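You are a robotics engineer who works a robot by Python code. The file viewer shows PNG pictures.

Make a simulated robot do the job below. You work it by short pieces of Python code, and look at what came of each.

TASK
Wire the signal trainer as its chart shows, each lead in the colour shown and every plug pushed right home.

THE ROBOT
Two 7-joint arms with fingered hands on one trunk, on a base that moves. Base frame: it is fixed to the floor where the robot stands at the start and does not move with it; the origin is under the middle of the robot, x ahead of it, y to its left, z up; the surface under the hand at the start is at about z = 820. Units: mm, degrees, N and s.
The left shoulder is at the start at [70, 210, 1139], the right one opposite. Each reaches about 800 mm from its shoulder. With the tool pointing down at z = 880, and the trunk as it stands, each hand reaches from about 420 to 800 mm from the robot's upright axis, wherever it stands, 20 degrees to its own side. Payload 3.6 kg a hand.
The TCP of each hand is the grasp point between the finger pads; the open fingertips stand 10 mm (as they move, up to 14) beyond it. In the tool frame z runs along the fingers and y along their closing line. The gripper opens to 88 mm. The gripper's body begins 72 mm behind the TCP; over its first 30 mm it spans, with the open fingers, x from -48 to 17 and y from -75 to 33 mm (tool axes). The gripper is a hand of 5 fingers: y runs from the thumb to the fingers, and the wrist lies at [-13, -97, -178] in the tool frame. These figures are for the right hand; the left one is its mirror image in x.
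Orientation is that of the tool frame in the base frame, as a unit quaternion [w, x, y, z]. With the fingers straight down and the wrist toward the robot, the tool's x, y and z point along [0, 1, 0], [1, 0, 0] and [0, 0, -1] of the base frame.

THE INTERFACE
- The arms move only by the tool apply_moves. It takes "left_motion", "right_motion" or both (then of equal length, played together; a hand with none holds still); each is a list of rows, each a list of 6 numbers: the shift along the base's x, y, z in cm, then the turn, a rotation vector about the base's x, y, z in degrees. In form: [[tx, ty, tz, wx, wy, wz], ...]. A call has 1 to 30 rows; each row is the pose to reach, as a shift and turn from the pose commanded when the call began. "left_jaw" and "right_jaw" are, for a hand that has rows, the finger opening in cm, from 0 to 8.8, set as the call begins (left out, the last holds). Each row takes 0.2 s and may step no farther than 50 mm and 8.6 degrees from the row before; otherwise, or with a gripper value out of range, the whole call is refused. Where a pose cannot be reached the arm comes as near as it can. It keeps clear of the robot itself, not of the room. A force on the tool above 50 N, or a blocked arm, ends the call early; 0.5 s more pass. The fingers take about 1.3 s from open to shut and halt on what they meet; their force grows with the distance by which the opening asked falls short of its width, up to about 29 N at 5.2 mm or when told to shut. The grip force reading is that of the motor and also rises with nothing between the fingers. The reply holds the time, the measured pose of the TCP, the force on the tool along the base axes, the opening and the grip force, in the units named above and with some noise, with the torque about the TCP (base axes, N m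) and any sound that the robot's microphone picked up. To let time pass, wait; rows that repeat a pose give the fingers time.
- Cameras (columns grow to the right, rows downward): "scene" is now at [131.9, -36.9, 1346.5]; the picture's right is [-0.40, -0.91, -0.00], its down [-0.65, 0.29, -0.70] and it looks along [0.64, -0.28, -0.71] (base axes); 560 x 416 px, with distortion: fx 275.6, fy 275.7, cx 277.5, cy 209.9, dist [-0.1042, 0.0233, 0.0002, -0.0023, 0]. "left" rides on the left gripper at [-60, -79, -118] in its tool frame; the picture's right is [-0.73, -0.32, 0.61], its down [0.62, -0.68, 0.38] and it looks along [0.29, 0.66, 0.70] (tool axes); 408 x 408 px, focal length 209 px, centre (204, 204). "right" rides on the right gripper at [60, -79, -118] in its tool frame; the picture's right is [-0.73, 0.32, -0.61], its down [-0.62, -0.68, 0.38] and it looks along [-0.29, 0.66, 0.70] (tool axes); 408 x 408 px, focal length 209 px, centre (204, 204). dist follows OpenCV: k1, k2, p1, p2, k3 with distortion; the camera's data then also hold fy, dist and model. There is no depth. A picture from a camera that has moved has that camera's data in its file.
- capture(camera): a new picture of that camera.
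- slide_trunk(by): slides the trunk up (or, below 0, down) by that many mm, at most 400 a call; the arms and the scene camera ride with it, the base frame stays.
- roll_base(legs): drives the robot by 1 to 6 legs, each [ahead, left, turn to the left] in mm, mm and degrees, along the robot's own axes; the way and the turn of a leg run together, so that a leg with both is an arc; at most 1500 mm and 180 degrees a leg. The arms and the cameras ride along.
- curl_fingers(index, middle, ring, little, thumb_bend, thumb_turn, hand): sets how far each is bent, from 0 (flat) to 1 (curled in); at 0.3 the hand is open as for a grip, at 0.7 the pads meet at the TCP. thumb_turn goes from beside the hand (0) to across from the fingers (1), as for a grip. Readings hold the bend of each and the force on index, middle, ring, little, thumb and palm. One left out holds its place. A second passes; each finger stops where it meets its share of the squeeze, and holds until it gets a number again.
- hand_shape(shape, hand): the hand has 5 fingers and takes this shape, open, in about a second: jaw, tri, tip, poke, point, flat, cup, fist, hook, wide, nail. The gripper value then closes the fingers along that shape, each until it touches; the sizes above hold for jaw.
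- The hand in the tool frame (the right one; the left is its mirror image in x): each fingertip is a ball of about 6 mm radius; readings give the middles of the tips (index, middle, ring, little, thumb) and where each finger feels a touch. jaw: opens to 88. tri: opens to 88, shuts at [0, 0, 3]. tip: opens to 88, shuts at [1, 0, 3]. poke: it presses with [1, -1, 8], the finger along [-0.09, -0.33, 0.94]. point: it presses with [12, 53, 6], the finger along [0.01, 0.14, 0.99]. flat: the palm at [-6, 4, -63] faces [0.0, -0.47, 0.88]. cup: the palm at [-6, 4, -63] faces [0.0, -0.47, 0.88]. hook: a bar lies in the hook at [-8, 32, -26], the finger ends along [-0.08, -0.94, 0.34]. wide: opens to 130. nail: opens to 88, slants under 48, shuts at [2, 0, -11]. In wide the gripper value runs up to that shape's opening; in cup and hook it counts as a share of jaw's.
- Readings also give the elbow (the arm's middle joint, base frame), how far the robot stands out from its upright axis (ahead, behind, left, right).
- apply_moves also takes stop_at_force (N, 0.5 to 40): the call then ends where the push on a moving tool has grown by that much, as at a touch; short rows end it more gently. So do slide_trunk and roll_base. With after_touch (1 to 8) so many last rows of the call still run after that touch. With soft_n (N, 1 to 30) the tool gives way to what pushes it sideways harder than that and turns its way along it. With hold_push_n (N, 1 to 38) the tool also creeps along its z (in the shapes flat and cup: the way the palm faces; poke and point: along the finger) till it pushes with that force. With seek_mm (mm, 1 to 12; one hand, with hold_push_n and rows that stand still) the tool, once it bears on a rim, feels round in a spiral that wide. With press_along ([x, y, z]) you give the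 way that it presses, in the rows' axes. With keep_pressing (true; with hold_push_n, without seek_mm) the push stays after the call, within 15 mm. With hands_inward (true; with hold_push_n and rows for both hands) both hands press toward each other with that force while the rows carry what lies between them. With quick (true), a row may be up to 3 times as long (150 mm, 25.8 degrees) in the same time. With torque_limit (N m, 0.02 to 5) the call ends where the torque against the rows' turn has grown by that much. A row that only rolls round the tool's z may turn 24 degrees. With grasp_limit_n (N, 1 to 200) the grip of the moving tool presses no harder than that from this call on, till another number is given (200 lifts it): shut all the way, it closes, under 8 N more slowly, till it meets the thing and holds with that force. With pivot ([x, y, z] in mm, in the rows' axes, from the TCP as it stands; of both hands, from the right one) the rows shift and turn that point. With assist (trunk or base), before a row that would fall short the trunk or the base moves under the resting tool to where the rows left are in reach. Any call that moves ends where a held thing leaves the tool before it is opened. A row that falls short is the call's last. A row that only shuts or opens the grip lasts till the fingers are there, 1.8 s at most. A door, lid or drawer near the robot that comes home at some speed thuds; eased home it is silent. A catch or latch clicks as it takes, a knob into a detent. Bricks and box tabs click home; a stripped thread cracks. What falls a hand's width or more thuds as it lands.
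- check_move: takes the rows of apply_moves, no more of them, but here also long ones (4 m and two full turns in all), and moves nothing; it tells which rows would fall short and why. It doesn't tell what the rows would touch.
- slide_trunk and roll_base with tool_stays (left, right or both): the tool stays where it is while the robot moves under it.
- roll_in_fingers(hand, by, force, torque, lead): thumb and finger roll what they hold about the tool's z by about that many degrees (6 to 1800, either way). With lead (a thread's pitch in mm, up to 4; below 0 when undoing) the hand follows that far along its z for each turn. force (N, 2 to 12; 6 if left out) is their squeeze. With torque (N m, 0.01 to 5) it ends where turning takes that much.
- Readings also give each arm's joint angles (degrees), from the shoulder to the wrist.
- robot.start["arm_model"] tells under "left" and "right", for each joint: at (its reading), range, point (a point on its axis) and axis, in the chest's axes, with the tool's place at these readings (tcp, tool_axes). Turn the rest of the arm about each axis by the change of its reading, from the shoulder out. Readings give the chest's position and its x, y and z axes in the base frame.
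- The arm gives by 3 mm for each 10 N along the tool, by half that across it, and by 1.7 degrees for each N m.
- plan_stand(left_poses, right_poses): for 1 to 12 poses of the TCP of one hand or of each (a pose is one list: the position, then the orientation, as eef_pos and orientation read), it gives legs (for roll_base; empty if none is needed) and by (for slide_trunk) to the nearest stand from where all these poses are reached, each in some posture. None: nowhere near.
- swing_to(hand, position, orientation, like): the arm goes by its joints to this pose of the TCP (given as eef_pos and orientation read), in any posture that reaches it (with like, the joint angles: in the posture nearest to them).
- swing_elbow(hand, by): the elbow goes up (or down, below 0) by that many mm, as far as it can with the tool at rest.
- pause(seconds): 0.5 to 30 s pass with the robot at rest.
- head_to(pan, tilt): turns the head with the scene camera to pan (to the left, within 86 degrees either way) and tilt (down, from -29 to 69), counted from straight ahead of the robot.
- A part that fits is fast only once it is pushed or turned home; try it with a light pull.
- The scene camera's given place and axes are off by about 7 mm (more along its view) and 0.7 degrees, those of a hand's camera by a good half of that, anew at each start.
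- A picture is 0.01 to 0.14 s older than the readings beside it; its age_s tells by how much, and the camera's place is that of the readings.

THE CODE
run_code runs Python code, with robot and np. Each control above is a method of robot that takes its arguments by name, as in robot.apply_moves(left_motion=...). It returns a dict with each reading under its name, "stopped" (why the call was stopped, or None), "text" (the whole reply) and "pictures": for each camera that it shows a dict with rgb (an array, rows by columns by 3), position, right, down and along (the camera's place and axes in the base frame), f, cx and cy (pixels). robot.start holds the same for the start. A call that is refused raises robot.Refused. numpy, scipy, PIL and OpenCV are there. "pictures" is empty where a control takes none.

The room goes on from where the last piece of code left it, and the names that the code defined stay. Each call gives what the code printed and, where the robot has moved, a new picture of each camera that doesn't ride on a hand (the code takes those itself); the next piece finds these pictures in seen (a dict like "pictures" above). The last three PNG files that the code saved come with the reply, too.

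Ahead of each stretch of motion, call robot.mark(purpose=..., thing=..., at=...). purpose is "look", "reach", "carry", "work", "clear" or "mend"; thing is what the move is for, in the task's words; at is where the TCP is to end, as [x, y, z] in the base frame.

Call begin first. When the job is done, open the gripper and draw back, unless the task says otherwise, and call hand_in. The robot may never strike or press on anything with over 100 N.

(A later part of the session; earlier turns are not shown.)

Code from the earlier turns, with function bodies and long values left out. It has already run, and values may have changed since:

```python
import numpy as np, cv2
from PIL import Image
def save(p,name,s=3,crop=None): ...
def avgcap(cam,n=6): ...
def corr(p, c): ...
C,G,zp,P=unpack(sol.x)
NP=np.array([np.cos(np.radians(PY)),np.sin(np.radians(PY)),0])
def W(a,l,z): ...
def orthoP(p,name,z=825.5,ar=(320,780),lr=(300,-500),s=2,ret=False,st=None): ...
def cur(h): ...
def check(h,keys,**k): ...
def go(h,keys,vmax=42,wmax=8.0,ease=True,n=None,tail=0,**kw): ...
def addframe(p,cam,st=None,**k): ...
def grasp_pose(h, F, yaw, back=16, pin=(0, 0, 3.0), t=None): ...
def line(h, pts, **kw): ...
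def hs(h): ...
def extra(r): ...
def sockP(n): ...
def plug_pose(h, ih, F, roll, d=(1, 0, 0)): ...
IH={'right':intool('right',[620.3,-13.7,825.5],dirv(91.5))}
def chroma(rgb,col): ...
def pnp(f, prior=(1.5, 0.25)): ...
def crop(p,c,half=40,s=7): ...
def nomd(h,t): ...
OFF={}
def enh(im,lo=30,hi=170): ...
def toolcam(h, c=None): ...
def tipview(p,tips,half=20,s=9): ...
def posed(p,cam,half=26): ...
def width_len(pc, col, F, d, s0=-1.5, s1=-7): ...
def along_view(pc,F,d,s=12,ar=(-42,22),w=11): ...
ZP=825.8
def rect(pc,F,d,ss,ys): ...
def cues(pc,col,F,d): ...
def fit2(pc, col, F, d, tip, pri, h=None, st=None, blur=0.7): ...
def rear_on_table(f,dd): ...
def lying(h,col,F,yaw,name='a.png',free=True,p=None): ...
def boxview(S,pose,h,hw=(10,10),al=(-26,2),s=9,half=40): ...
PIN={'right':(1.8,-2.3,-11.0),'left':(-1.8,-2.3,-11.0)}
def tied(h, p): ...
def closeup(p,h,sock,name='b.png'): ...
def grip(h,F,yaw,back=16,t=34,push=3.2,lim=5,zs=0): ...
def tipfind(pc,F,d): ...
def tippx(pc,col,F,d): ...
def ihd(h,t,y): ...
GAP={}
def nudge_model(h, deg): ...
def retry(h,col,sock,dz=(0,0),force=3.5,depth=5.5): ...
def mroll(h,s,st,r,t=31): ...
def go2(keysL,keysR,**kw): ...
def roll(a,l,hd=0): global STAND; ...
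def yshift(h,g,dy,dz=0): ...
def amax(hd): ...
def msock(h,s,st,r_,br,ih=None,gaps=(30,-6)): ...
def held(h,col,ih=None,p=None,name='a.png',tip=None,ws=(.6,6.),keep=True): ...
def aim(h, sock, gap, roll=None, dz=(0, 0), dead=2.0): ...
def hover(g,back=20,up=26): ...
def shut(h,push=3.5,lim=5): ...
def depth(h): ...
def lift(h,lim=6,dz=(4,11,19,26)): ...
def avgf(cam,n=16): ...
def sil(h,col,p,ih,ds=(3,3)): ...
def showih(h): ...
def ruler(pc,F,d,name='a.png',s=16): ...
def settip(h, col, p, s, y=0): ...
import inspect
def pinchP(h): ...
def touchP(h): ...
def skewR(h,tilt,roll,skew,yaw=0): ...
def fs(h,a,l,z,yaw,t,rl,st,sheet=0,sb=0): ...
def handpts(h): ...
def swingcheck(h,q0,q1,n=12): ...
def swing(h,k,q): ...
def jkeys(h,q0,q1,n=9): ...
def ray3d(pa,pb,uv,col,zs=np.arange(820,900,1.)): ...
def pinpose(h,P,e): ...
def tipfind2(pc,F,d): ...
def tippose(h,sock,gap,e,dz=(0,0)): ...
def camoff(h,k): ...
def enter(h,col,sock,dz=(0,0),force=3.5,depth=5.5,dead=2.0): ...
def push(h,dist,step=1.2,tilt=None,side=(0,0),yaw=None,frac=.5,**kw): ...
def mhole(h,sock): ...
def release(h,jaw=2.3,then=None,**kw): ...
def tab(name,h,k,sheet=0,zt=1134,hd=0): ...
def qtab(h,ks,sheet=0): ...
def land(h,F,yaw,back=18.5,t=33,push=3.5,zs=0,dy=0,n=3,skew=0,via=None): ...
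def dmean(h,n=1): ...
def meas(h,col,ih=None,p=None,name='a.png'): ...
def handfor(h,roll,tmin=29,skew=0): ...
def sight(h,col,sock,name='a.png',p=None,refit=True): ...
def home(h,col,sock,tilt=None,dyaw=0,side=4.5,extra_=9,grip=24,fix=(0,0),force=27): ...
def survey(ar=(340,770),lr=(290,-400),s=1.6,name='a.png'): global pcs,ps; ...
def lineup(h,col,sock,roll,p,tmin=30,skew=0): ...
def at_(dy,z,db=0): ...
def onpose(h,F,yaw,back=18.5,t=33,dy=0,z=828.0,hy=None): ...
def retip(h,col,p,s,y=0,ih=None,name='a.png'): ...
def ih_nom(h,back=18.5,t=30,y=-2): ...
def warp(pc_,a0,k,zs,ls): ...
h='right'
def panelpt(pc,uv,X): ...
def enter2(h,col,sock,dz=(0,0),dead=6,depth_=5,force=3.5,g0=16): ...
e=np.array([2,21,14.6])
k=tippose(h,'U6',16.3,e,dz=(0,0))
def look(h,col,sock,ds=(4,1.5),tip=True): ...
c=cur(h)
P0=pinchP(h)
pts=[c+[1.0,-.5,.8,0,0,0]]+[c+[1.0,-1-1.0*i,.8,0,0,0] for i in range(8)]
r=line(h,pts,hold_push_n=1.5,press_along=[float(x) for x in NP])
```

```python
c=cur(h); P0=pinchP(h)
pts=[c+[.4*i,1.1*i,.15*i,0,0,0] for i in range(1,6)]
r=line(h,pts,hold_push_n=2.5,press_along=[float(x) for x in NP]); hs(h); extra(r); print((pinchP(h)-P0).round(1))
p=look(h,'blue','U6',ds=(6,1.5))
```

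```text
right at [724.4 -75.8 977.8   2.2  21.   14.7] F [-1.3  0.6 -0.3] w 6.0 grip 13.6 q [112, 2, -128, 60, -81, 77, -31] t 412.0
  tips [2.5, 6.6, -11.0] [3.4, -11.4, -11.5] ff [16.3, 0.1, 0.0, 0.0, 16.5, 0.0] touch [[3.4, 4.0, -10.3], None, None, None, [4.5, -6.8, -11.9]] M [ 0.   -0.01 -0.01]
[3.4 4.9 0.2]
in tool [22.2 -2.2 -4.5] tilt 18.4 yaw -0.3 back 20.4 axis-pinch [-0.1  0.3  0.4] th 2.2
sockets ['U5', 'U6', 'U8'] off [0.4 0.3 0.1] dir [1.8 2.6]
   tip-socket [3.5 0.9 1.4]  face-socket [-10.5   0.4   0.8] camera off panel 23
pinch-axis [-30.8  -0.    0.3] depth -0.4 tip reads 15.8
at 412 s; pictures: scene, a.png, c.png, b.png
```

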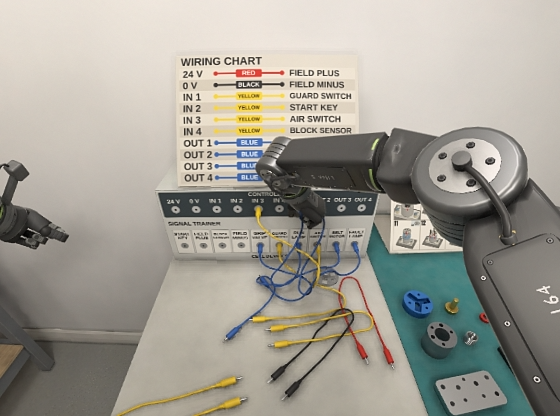

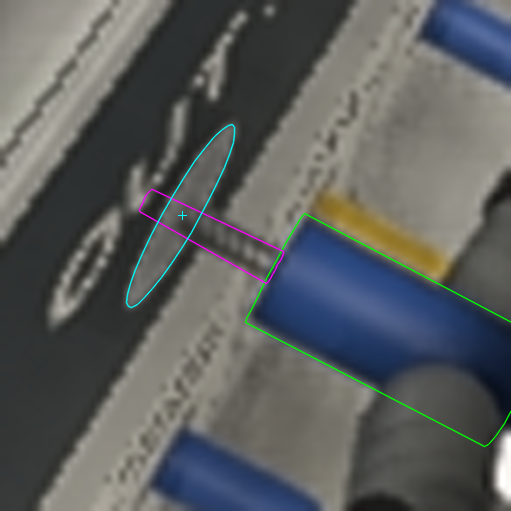

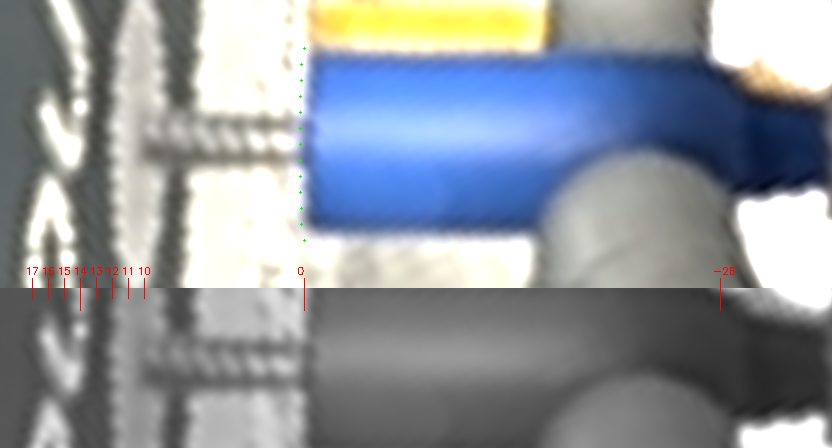

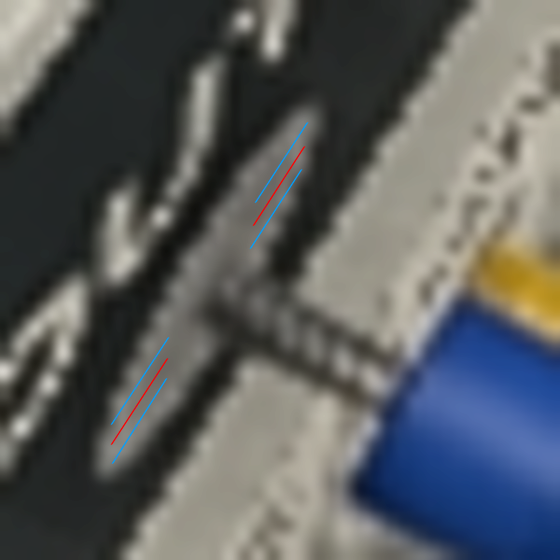

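```python
robot.mark(purpose='work',thing='blue plug into OUT 1',at=list(W(738,-75,979)))
r=push(h,2.8,step=.7,tilt=29.5,yaw=0,side=(0,0),frac=1,grasp_limit_n=8,stop_at_force=7); hs(h)
IH[h]=ih_nom(h,20,28,-1); p=look(h,'blue','U6',ds=(4,3))
if GAP[h][0]>-10.5:
    d_=pinchP(h)-sockP('U6')-OFF[h]; ok=home(h,'blue','U6',tilt=30,dyaw=-1.5,fix=tuple(np.clip(-.5*d_[1:],-1,1)))
```

```text
right at [728.2 -76.6 979.6  -0.3  29.7  14.9] F [-3.3  0.3 -1. ] w 7.4 grip 8.0 q [114, 2, -131, 67, -86, 73, -17] t 413.6
  tips [3.1, 7.8, -11.3] [3.6, -11.8, -12.5] ff [5.8, 0.0, 0.0, 0.1, 6.0, 0.0] touch [[3.2, 3.7, -10.7], None, None, None, [3.5, -7.5, -12.3]] M [ 0.02 -0.04 -0.01]
in tool [19.  -2.8 -1. ] tilt 27.8 yaw -3.4 back 19.0 axis-pinch [-1.1  0.3  2. ] th 7.7
sockets ['U5', 'U6', 'U8', 'U9'] off [0.6 0.6 1. ] dir [2.5 2.7]
   tip-socket [4.  0.2 0.8]  face-socket [-10.   -0.4   0.2] camera off panel 38
pinch-axis [-29.   -1.5   1.6] depth 0.3 tip reads 19.6
right at [740.  -74.1 978.7  -1.7  30.2  14.8] F [-18.3  -6.3  -0.9] w 5.8 grip 24.0 q [111, -1, -130, 58, -85, 75, -20] t 416.2
  tips [2.7, 8.8, -9.7] [0.1, -8.7, -12.2] ff [26.7, 0.1, 0.0, 0.1, 20.8, 0.0] touch [[3.3, 6.4, -9.8], None, None, None, [1.1, -6.0, -12.2]] M [ 0.07 -0.14 -0.12]
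  > heard: snap
M at hole [-5. 60.  8.]
moved in hand [-2.6  2.2 -2.4] 2.0 deg sockets ['U5'] off [0.6 0.6 1. ] dir [0.5 5.1]
   tip-socket [12.2 -0.4  0.8]  face-socket [-1.8 -0.5 -0.4] camera off panel 26
pinch-axis [-18.5  -0.4  -1.6] -0.5
at 416 s; pictures: scene, c.png, a.png, b.png
```

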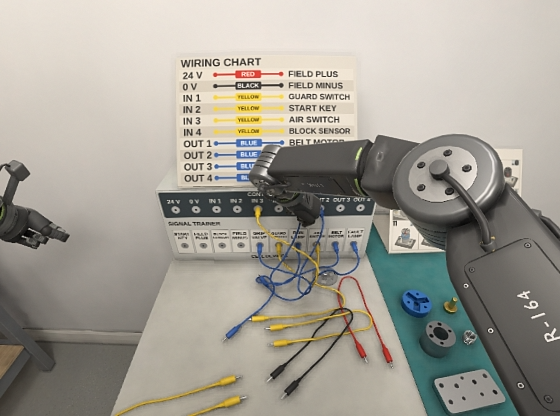

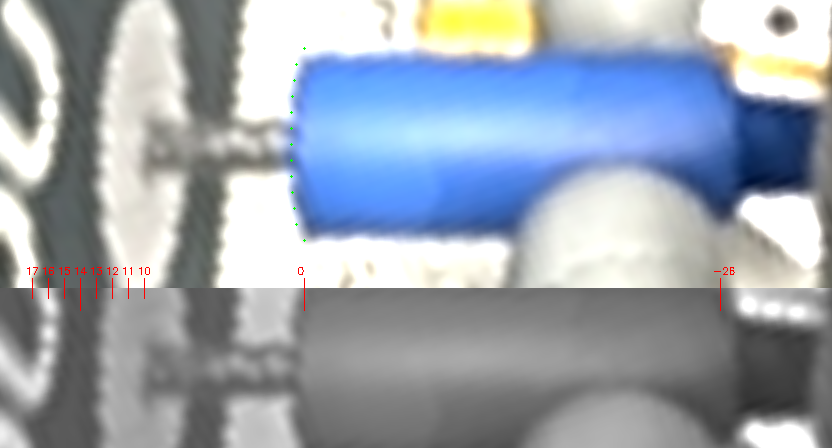

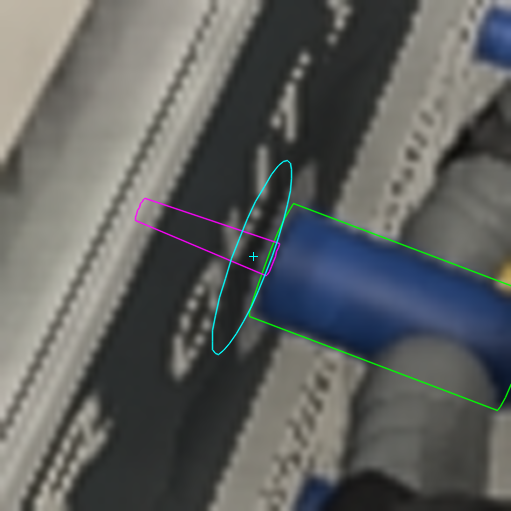

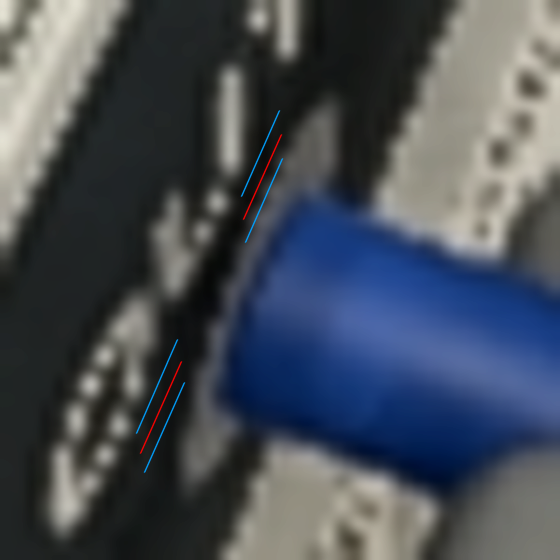

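```python
r=release(h,jaw=2.1,then=[[650,-60,1030,15,34,12],[560,10,1000,60,34,5],[545,55,920,90,33,0]])
p=avgcap(h,6); addframe(p,'R',thr=.93,half=22); pc=corr(p,C['R']); save(p,'b.png',2.4); orthoP(pc,'c.png',ZP+3,(560,740),(100,-140),4.2)
ps=avgcap('scene',6); pcs=posed(ps,'S')
```

```text
right at [740.  -74.2 978.6  -1.6  30.   14.8] F [ 1.4 -0.2  1.7] w 5.5 grip 10.3 q [112, 0, -130, 61, -85, 74, -18] t 417.5
right at [542.5  53.3 919.5  90.3  32.8   0.1] F [ 0.1 -0.4  0. ] w 22.0 grip 0.1 q [111, 19, -126, 118, -147, 43, -35] t 422.8
at 423 s; pictures: scene, b.png, c.png
```

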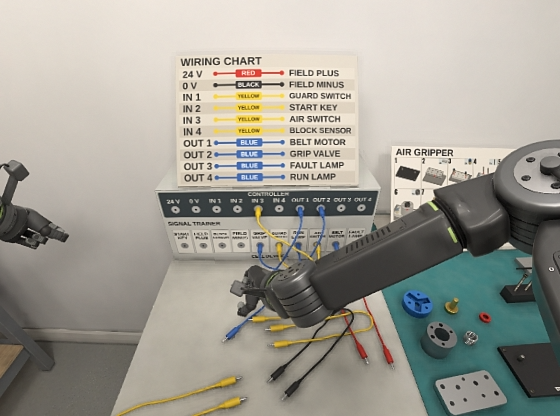

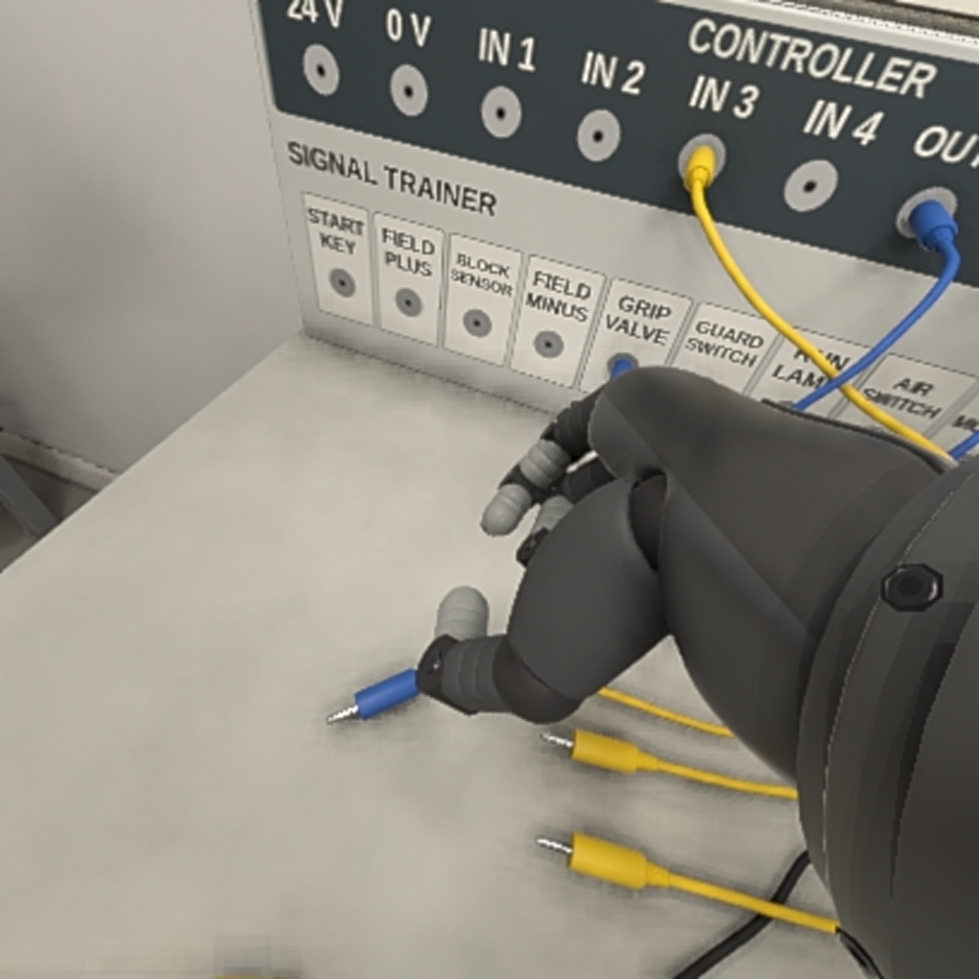

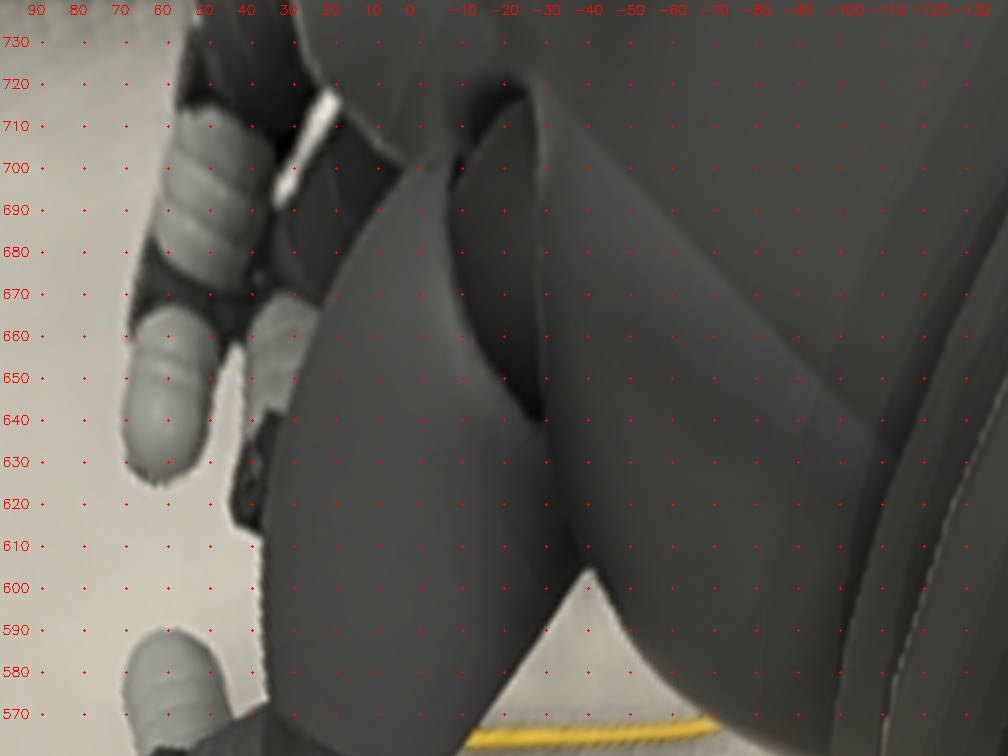

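```python
F1,y1=lying(h,'blue',[517,80],143,p=p,free=False,name=None)
g=grasp_pose(h,[F1[0],F1[1],828.6],y1-2,back=21,pin=PIN[h],t=33); hv=hover(g,18,40)
ihn=(np.array(PIN[h])+21*ihd(h,27,0),ihd(h,27,0)); pre=plug_pose(h,ihn,sockP('U9')-[45,0,0],12)
back_=[[515,30,865,120,33,0],[495,-55,895,80,33,3],[515,-165,950,40,36,8],[615,-222,1000,8,35,12],pre]
robot.mark(purpose='reach',thing='blue plug for OUT 4',at=list(W(*g[:3])))
r=check(h,[hv,g]+back_+[pre+[55,0,0,0,0,0]])
if 'every row' in r['text']:
    r=go(h,[hv])
    p=avgcap(h,4); F1,y1=lying(h,'blue',F1,y1,p=p,free=False); save(p,'b.png',2.4)
```

```text
flat fit [519.2  84.  825.8] [137.3   0. ] 0.050 -0.16
28 rows: every row is in reach
right fingertips at the last pose, as now bent (base frame): [[650.0, -436.0, 985.0], [633.0, -415.0, 1010.0], [619.0, -408.0, 1010.0], [609.0, -404.0, 1011.0], [658.0, -403.0, 992.0]]
right at [545.2  63.2 858.3 135.2  33.2  -0.2] F [ 0.9 -0.5 -0.2] w 22.0 grip 0.1 q [108, 9, -143, 91, -141, -15, -71] t 424.7
flat fit [520.1  84.6 825.8] [138.2  -0. ] 0.060 -0.19
at 425 s; pictures: scene, a.png, b.png
```

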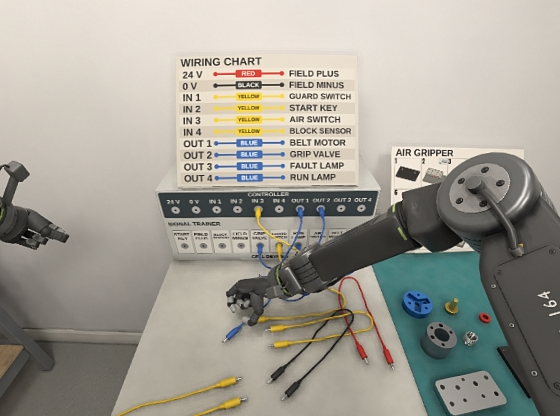

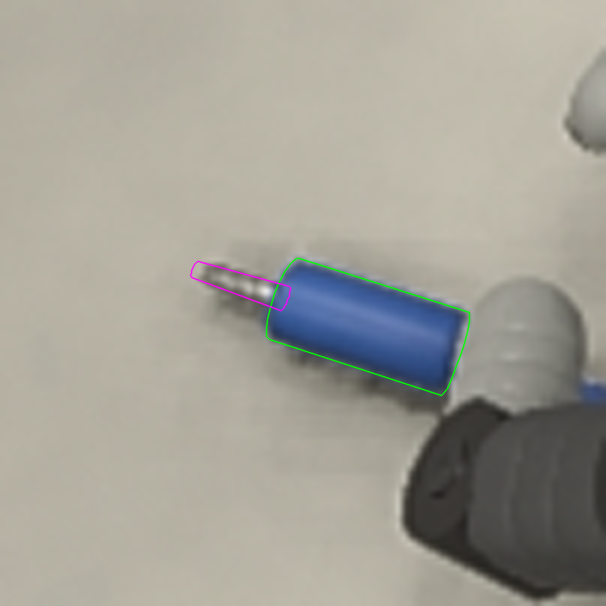

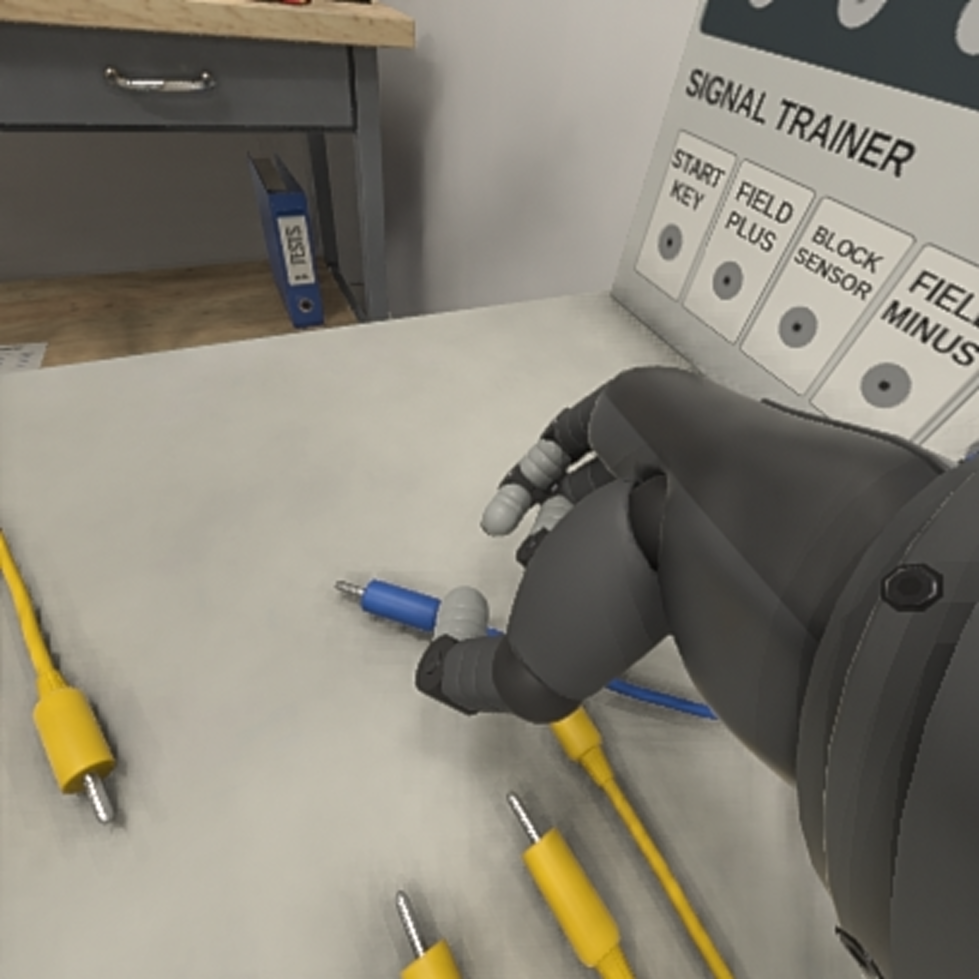

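```python
zb=land(h,F1,y1,back=20.5,t=32.5,skew=1)
if zb<828.8: shut(h); print(depth(h))
```

```text
right at [533.4  73.3 818.5 136.9  32.3   1.8] F [-0.8  1.   1.4] w 22.0 grip 0.1 q [103, 6, -143, 88, -142, -14, -72] t 426.5
right at [532.3  74.  815.5 137.1  32.3   1.9] F [0.7 0.2 1.2] w 22.2 grip 0.1 q [102, 6, -143, 88, -142, -14, -72] t 427.3
  tips [2.4, 17.5, -10.8] [0.8, -17.1, -11.5] ff [0.8, 0.0, 0.0, 0.5, 0.0, 0.0] touch [[-3.4, 18.7, -5.6], None, None, [-30.9, -5.0, -37.3], None] M [-0.04 -0.    0.  ]
  ballsP [array([547.1,  84.6, 825.3]), array([524.9,  58. , 826.2])] touchP [array([549.4,  83.8, 817.8]), array([563. ,  39.4, 830.7])]
right at [534.   74.5 815.3 137.   32.2   1.7] F [ 0.  -0.4  2.5] w 7.8 grip 4.6 q [102, 6, -143, 88, -142, -14, -72] t 429.8
  tips [3.0, 6.9, -11.0] [2.1, -12.5, -11.8] ff [5.1, 0.0, 0.1, 0.0, 6.7, 0.0] touch [[3.0, 4.0, -9.7], None, None, None, [0.8, -7.7, -10.4]] M [ 0.02  0.01 -0.05]
  ballsP [array([541.4,  77.5, 826. ]), array([529. ,  62.6, 826.8])] touchP [array([538.9,  75.9, 825. ]), array([532.5,  65.8, 824.8])]
1.5
at 430 s; pictures: scene
```

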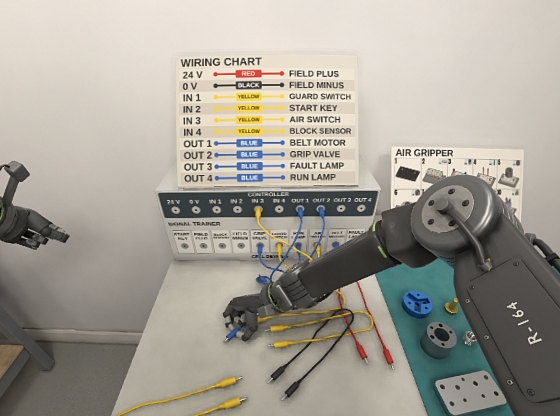

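```python
robot.mark(purpose='carry',thing='blue plug to OUT 4',at=list(W(715,-225,979)))
lift(h,lim=6,dz=(4,11,18))
ih=ih_nom(h,20.5,30,-2)
keys=[[515,35,865,120,33,1],[495,-55,890,80,33,3],[505,-170,930,40,35,8]]
r=check(h,keys+back_[3:])
if 'every row' in r['text'] and depth(h)<1.6:
    r=go(h,keys,jaw=0,grasp_limit_n=200,vmax=30); hs(h); print(depth(h))
    p=avgcap(h,3); save(p,'b.png',2.4); ps=avgcap('scene',4); save(ps,'c.png',4,(150,180,400,400))
    _=meas(h,'blue',ih=ih,p=p)
```

```text
right at [533.9  74.6 832.4 137.   32.2   1.7] F [ 0.3  1.  -0.7] w 6.7 grip 2.8 q [105, 6, -144, 89, -141, -14, -71] t 431.1
  tips [3.2, 8.4, -10.1] [2.1, -12.5, -11.8] ff [3.0, 0.0, 0.0, 0.0, 3.0, 0.1] touch [[3.0, 3.4, -10.0], None, None, None, [2.2, -8.1, -10.8]] M [-0.    0.01 -0.03]
  shallow by 0.5
20 rows: every row is in reach
right fingertips at the last pose, as now bent (base frame): [[599.0, -414.0, 987.0], [576.0, -402.0, 1016.0], [561.0, -397.0, 1015.0], [552.0, -392.0, 1016.0], [602.0, -394.0, 993.0]]
right at [ 501.7 -172.2  931.4   40.2   35.5    8.4] F [ 0.3  0.8 -0.7] w 3.9 grip 13.3 q [104, 57, -118, 144, -143, 81, -20] t 434.5
  tips [2.4, 7.4, -10.4] [1.9, -10.5, -12.1] ff [15.2, 0.0, 0.0, 0.0, 15.2, 0.0] touch [[3.6, 4.1, -11.2], None, None, None, [2.5, -8.6, -10.6]] M [0.01 0.   0.  ]
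-0.2
tip reads 18.5; in tool [23.3 -4.5 -1.1] tilt 19.5 yaw -7.8 back 23.6 axis-pinch [-0.8  0.3  2.4] th -0.0
at 435 s; pictures: scene, b.png, c.png, a.png
```

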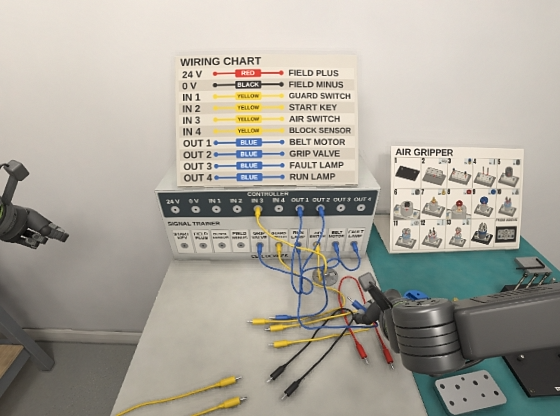

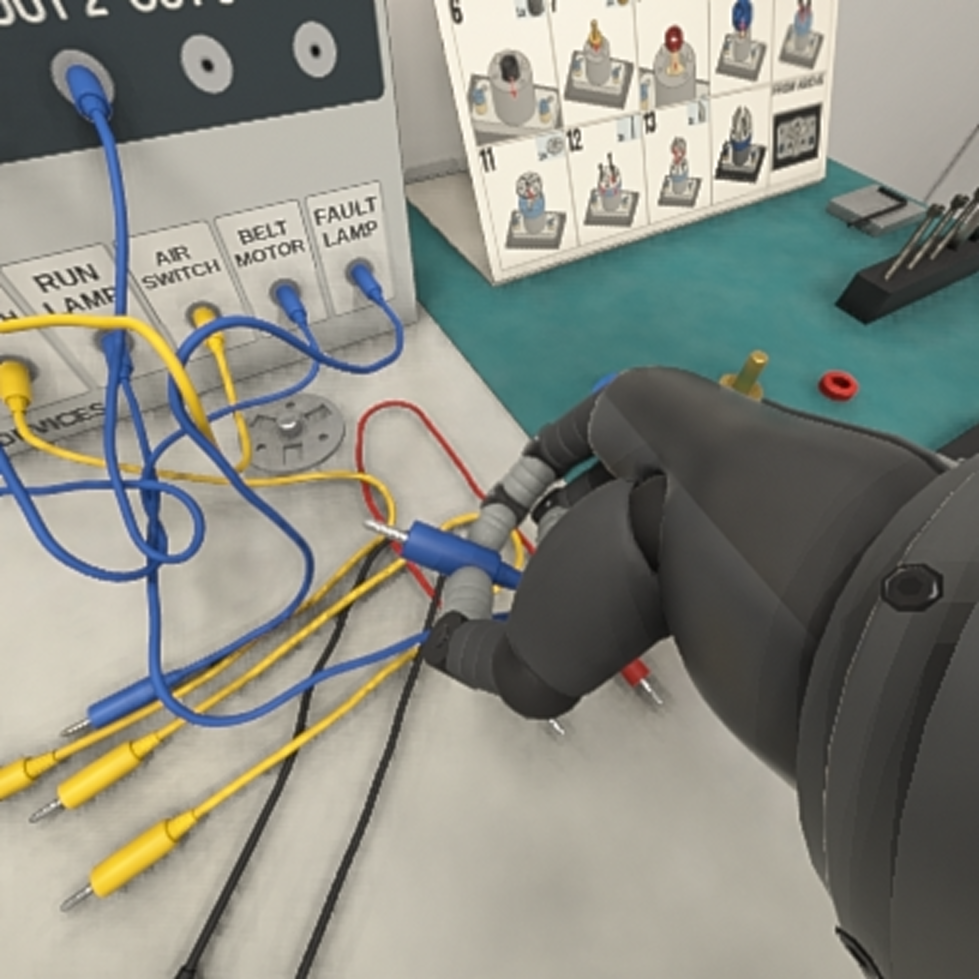

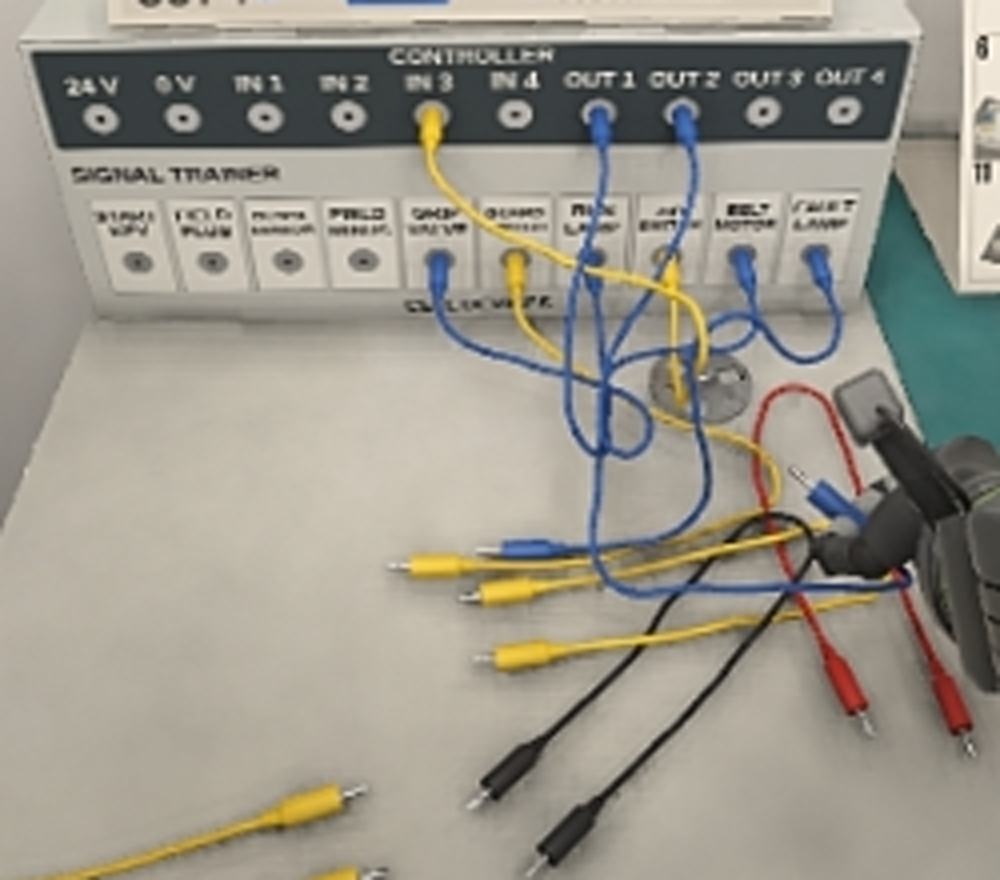

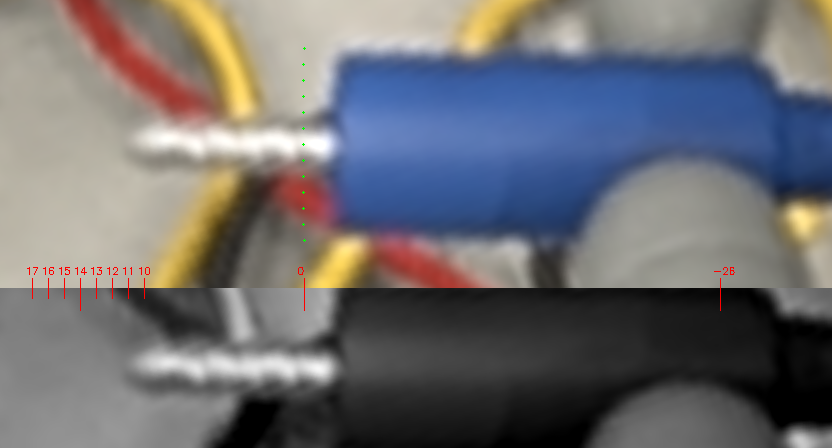

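```python
retip(h,'blue',p,11.0,0,ih,name='c.png')
_=sight(h,'blue','U9',p=p,refit=False,name=None)
e=handfor(h,15,28); k=tippose(h,'U9',25,e); print(k.round(1))
keys=[[590,-212,985,16,35,14],[675,-224,988,3,31,15],k]
r=check(h,keys+[k+[30,0,0,0,0,0]])
if 'every row' in r['text']:
    r=go(h,keys,vmax=28); hs(h)
    p=look(h,'blue','U9',ds=(5,5)); save(p,'b.png',2.4)
```

```text
tip reads [15.1 -0. ]; in tool [20.3 -2.4  1. ] tilt 26.9 yaw -2.9 back 21.8 axis-pinch [-1.2  0.3  2.4] th 7.9
sockets ['U8', 'U9'] off [-0.7 -2.1  1.1] dir [41.9  8.9]
   tip-socket [-228.3   77.7  -45.5]  face-socket [-238.6   68.5  -47.7] camera off panel 310
[ 709.5 -228.   980.8   -3.    28.    14.8]
8 rows: every row is in reach
right fingertips at the last pose, as now bent (base frame): [[649.0, -426.0, 988.0], [623.0, -416.0, 1020.0], [608.0, -410.0, 1019.0], [599.0, -405.0, 1018.0], [653.0, -408.0, 994.0]]
right at [ 711.7 -226.2  980.9   -2.9   27.9   14.2] F [-0.1 -0.1 -0.4] w 3.8 grip 13.4 q [115, 26, -128, 82, -97, 75, -21] t 437.7
  tips [2.4, 7.4, -10.4] [2.7, -10.4, -12.4] ff [19.7, 0.0, 0.1, 0.1, 19.4, 0.0] touch [[2.4, 3.7, -9.9], None, None, None, [3.6, -7.1, -11.0]] M [-0.    0.01  0.01]
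in tool [20.8 -1.5 -0.4] tilt 23.9 yaw -0.7 back 21.1 axis-pinch [-1.1  0.3  2.4] th 6.6
sockets ['U8', 'U9'] off [-0.6  0.2  1. ] dir [-3.2  4. ]
   tip-socket [-9.3 -2.2  1.8]  face-socket [-23.3  -1.5   0.9] camera off panel 47
pinch-axis [-44.5  -0.6   2. ] depth 0.6 tip reads 20.8
at 438 s; pictures: scene, a.png, c.png, b.png
```

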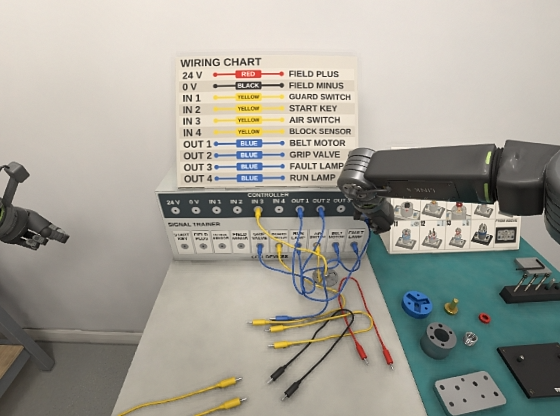

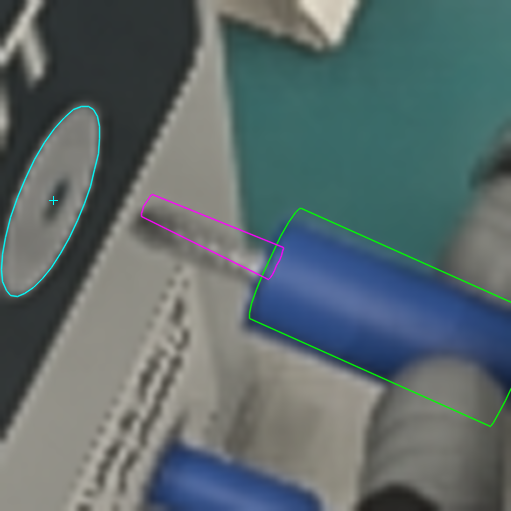

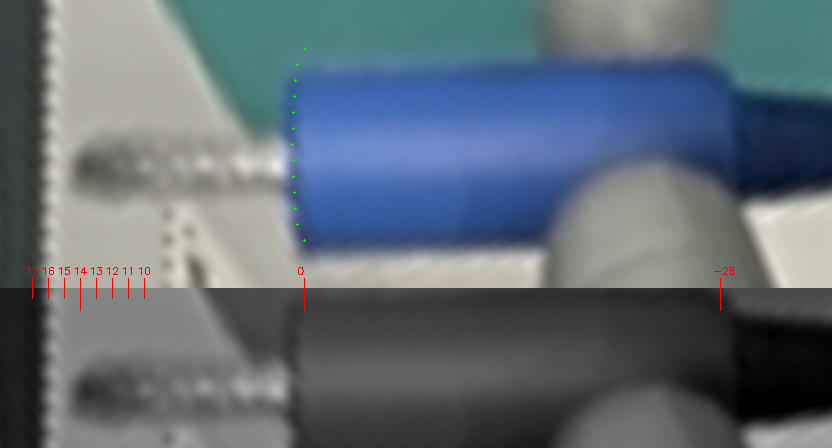

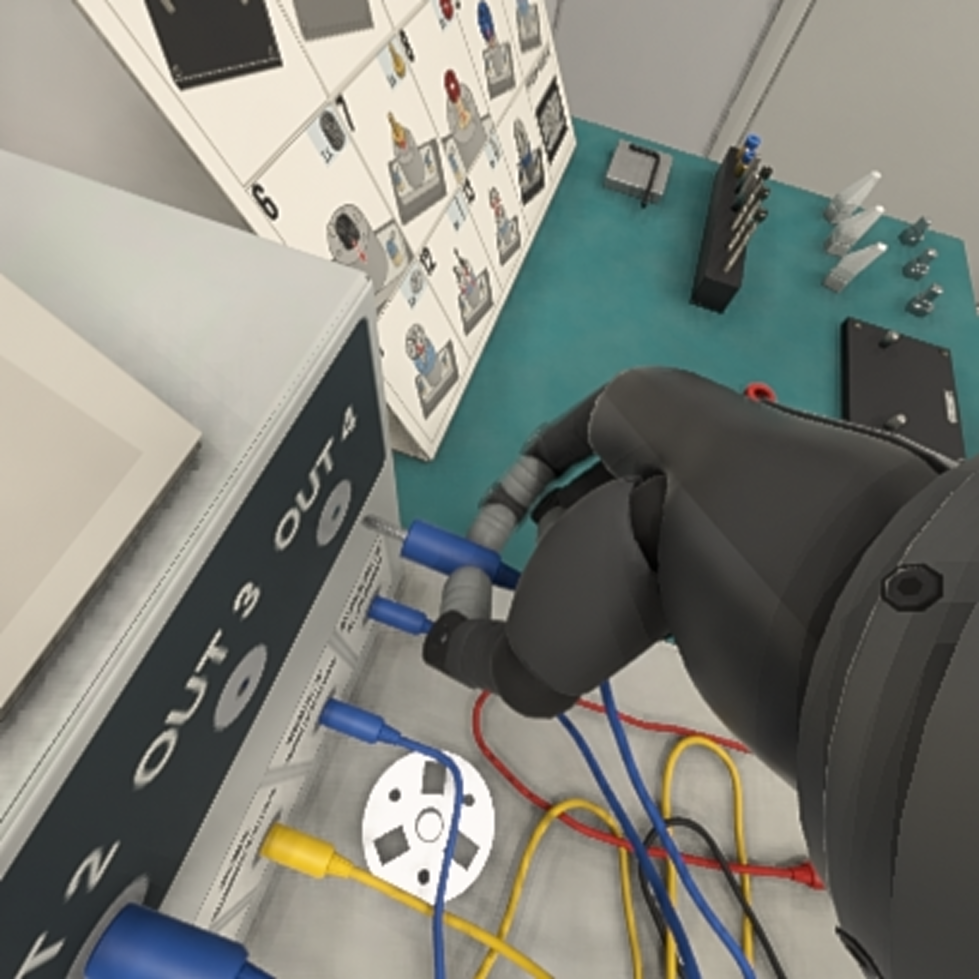

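```python
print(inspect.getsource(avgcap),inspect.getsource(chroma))
fr=[robot.capture(camera='right') for i in range(6)]
ims=[crop(f['pictures']['right'],np.array([172,225]),26,6) for f in fr]
Image.fromarray(np.vstack([np.hstack(ims[:3]),np.hstack(ims[3:])])).save('a.png')
for f in fr: print(f.get('time'),f.get('right_fingertips',[None]*5)[0],f.get('right_fingertips',[None]*5)[4],f.get('right_finger forces'),f.get('right_finger_force'))
```

```text
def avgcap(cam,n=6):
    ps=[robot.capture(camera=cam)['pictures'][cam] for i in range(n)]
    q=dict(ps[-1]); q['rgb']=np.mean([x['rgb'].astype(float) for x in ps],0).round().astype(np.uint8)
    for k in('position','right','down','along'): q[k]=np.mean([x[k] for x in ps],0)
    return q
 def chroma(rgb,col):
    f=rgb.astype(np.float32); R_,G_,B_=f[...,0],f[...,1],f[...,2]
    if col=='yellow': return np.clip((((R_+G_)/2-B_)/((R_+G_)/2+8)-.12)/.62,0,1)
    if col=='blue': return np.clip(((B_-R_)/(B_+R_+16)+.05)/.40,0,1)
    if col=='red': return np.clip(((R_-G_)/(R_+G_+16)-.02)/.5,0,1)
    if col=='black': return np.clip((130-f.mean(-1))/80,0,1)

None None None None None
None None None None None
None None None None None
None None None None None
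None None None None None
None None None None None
at 438 s; pictures: a.png
```

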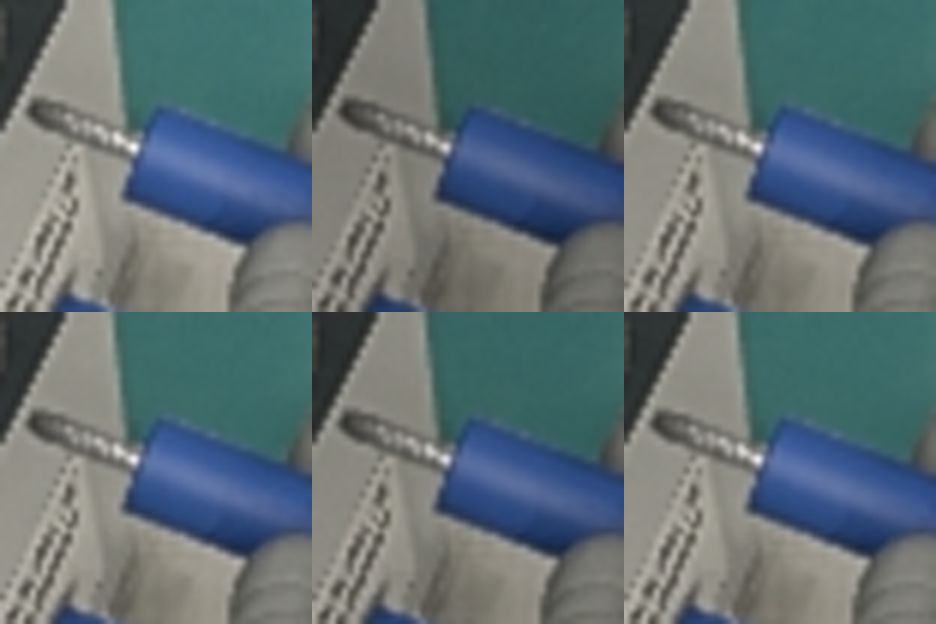

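```python
_ch=chroma
def chroma(rgb,col):
    if col=='blue2':
        f=rgb.astype(np.float32); m=np.maximum(f[...,0],f[...,1]); return np.clip(((f[...,2]-m)/(f[...,2]+m+16)+.03)/.27,0,1)
    return _ch(rgb,col)
p=avgcap(h,5); pc,F,d=sil(h,'blue2',p,ih_nom(h,21,25,-3),ds=(5,4)); showih(h); ruler(pc,F,d,'c.png')
_=sight(h,'blue2','U9',p=p,refit=False,name=None)
k=aim(h,'U9',17.2,dead=4); r=go(h,[k],vmax=4,wmax=3,grasp_limit_n=19,tail=2); hs(h)
robot.capture(camera=h); p=look(h,'blue2','U9',ds=(5,3))
```

```text
in tool [20.9 -2.4  0.5] tilt 24.6 yaw -3.3 back 21.6 axis-pinch [-1.3  0.3  2.9] th 5.9
sockets ['U8', 'U9'] off [-0.6  0.2  1.2] dir [-0.5  4. ]
   tip-socket [-8.7 -0.4  1.2]  face-socket [-22.6  -0.3   0.2] camera off panel 47
right at [ 717.3 -225.3  979.1   -2.8   27.8   14.2] F [-0.2 -0.6  0.4] w 5.4 grip 8.8 q [114, 26, -128, 80, -97, 75, -22] t 439.1
  tips [5.6, 5.7, -9.9] [2.2, -12.0, -11.5] ff [9.2, 0.1, 0.1, 0.0, 9.2, 0.1] touch [[5.0, 3.1, -10.2], None, None, None, [2.6, -7.8, -10.1]] M [ 0.03 -0.02  0.01]
in tool [21.6 -5.1 -1.2] tilt 24.9 yaw -6.4 back 20.2 axis-pinch [-0.4  0.3  1. ] th 4.7
sockets ['U8', 'U9'] off [-0.4  0.7  1. ] dir [2.7 4.3]
   tip-socket [-3.3  2.9  2.1]  face-socket [-17.3   2.2   1. ] camera off panel 41
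pinch-axis [-37.4   1.3   0.7] depth 0.5 tip reads 19.7
at 439 s; pictures: scene, a.png, c.png, b.png
```

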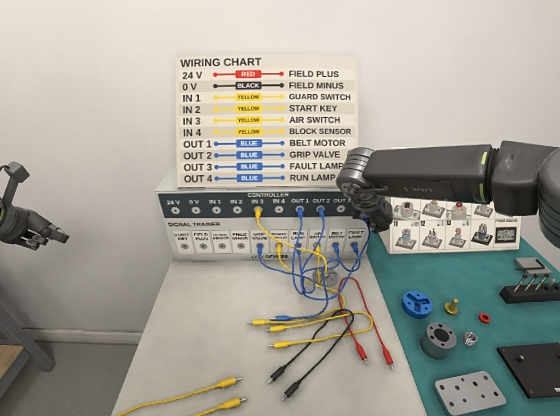

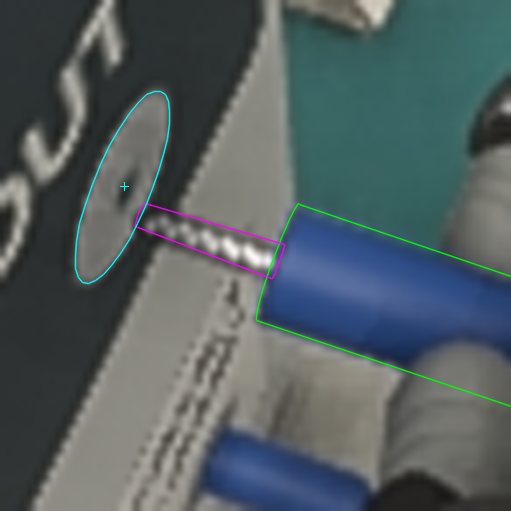

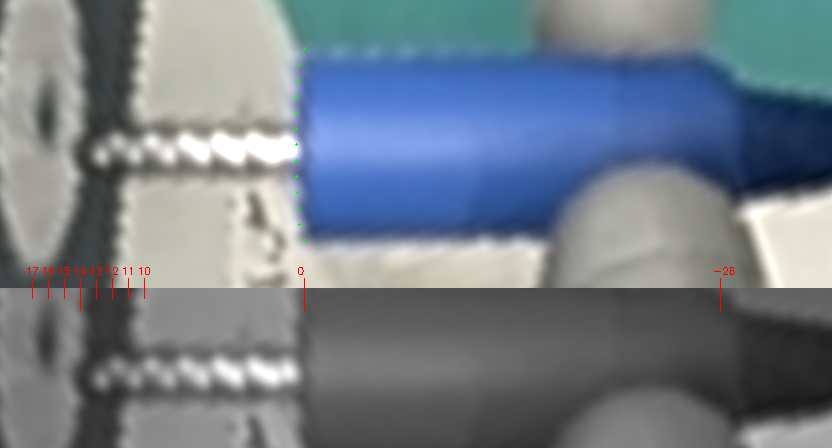

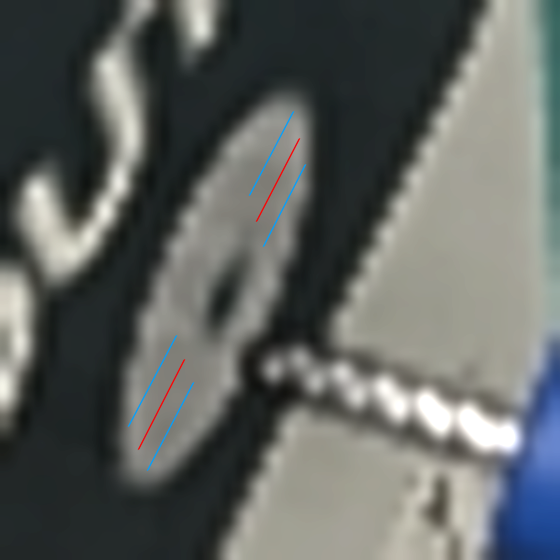

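```python
settip(h,'blue2',p,14.2,0.5); _=sight(h,'blue2','U9',p=p,refit=False,name=None)
robot.mark(purpose='work',thing='blue plug into OUT 4',at=list(W(738,-226,979)))
p=enter2(h,'blue2','U9',dz=(0.8,0),dead=5,g0=16.2)
```

```text
in tool [21.8 -5.5 -1.4] tilt 25.1 yaw -7.5 back 20.3 axis-pinch [-0.3  0.3  0.7] th 4.2
sockets ['U8', 'U9'] off [-0.4  0.7  1. ] dir [3.9 4.4]
   tip-socket [-3.3  3.5  2.5]  face-socket [-17.2   2.6   1.4] camera off panel 41
STOPPED: stopped in row 10 (right hand): the force on the tool changed by as much as was asked; the commanded pose now lies on the row's line, as far along as the tool got
right at [ 725.6 -227.7  976.6   -3.3   27.3   14. ] F [-0.7  2.3  0.4] w 5.8 grip 18.5 q [113, 24, -127, 77, -96, 75, -23] t 442.1
  tips [2.8, 6.2, -11.0] [2.9, -11.5, -12.3] ff [15.3, 0.0, 0.1, 0.0, 17.4, 0.0] touch [[2.5, 3.2, -11.4], None, None, None, [3.7, -8.2, -9.9]] M [-0.06 -0.02  0.12]
  > stopped in row 10 (right hand): the force on the tool changed by as much as was asked; the commanded pose now lies on the row's line, as far along as the tool got
in tool [21.2 -4.  -1.1] tilt 24.8 yaw -4.4 back 21.1 axis-pinch [-0.8  0.3  1.7] th 5.5
sockets ['U8', 'U9'] off [ 0.2 -0.2  0.5] dir [0.3 3.5]
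   tip-socket [ 4.  -0.4 -0.8]  face-socket [-10.   -0.4  -1.6] camera off panel 32
pinch-axis [-31.1  -0.7  -1.1] depth 0.7
at 442 s; pictures: scene, a.png, b.png
```

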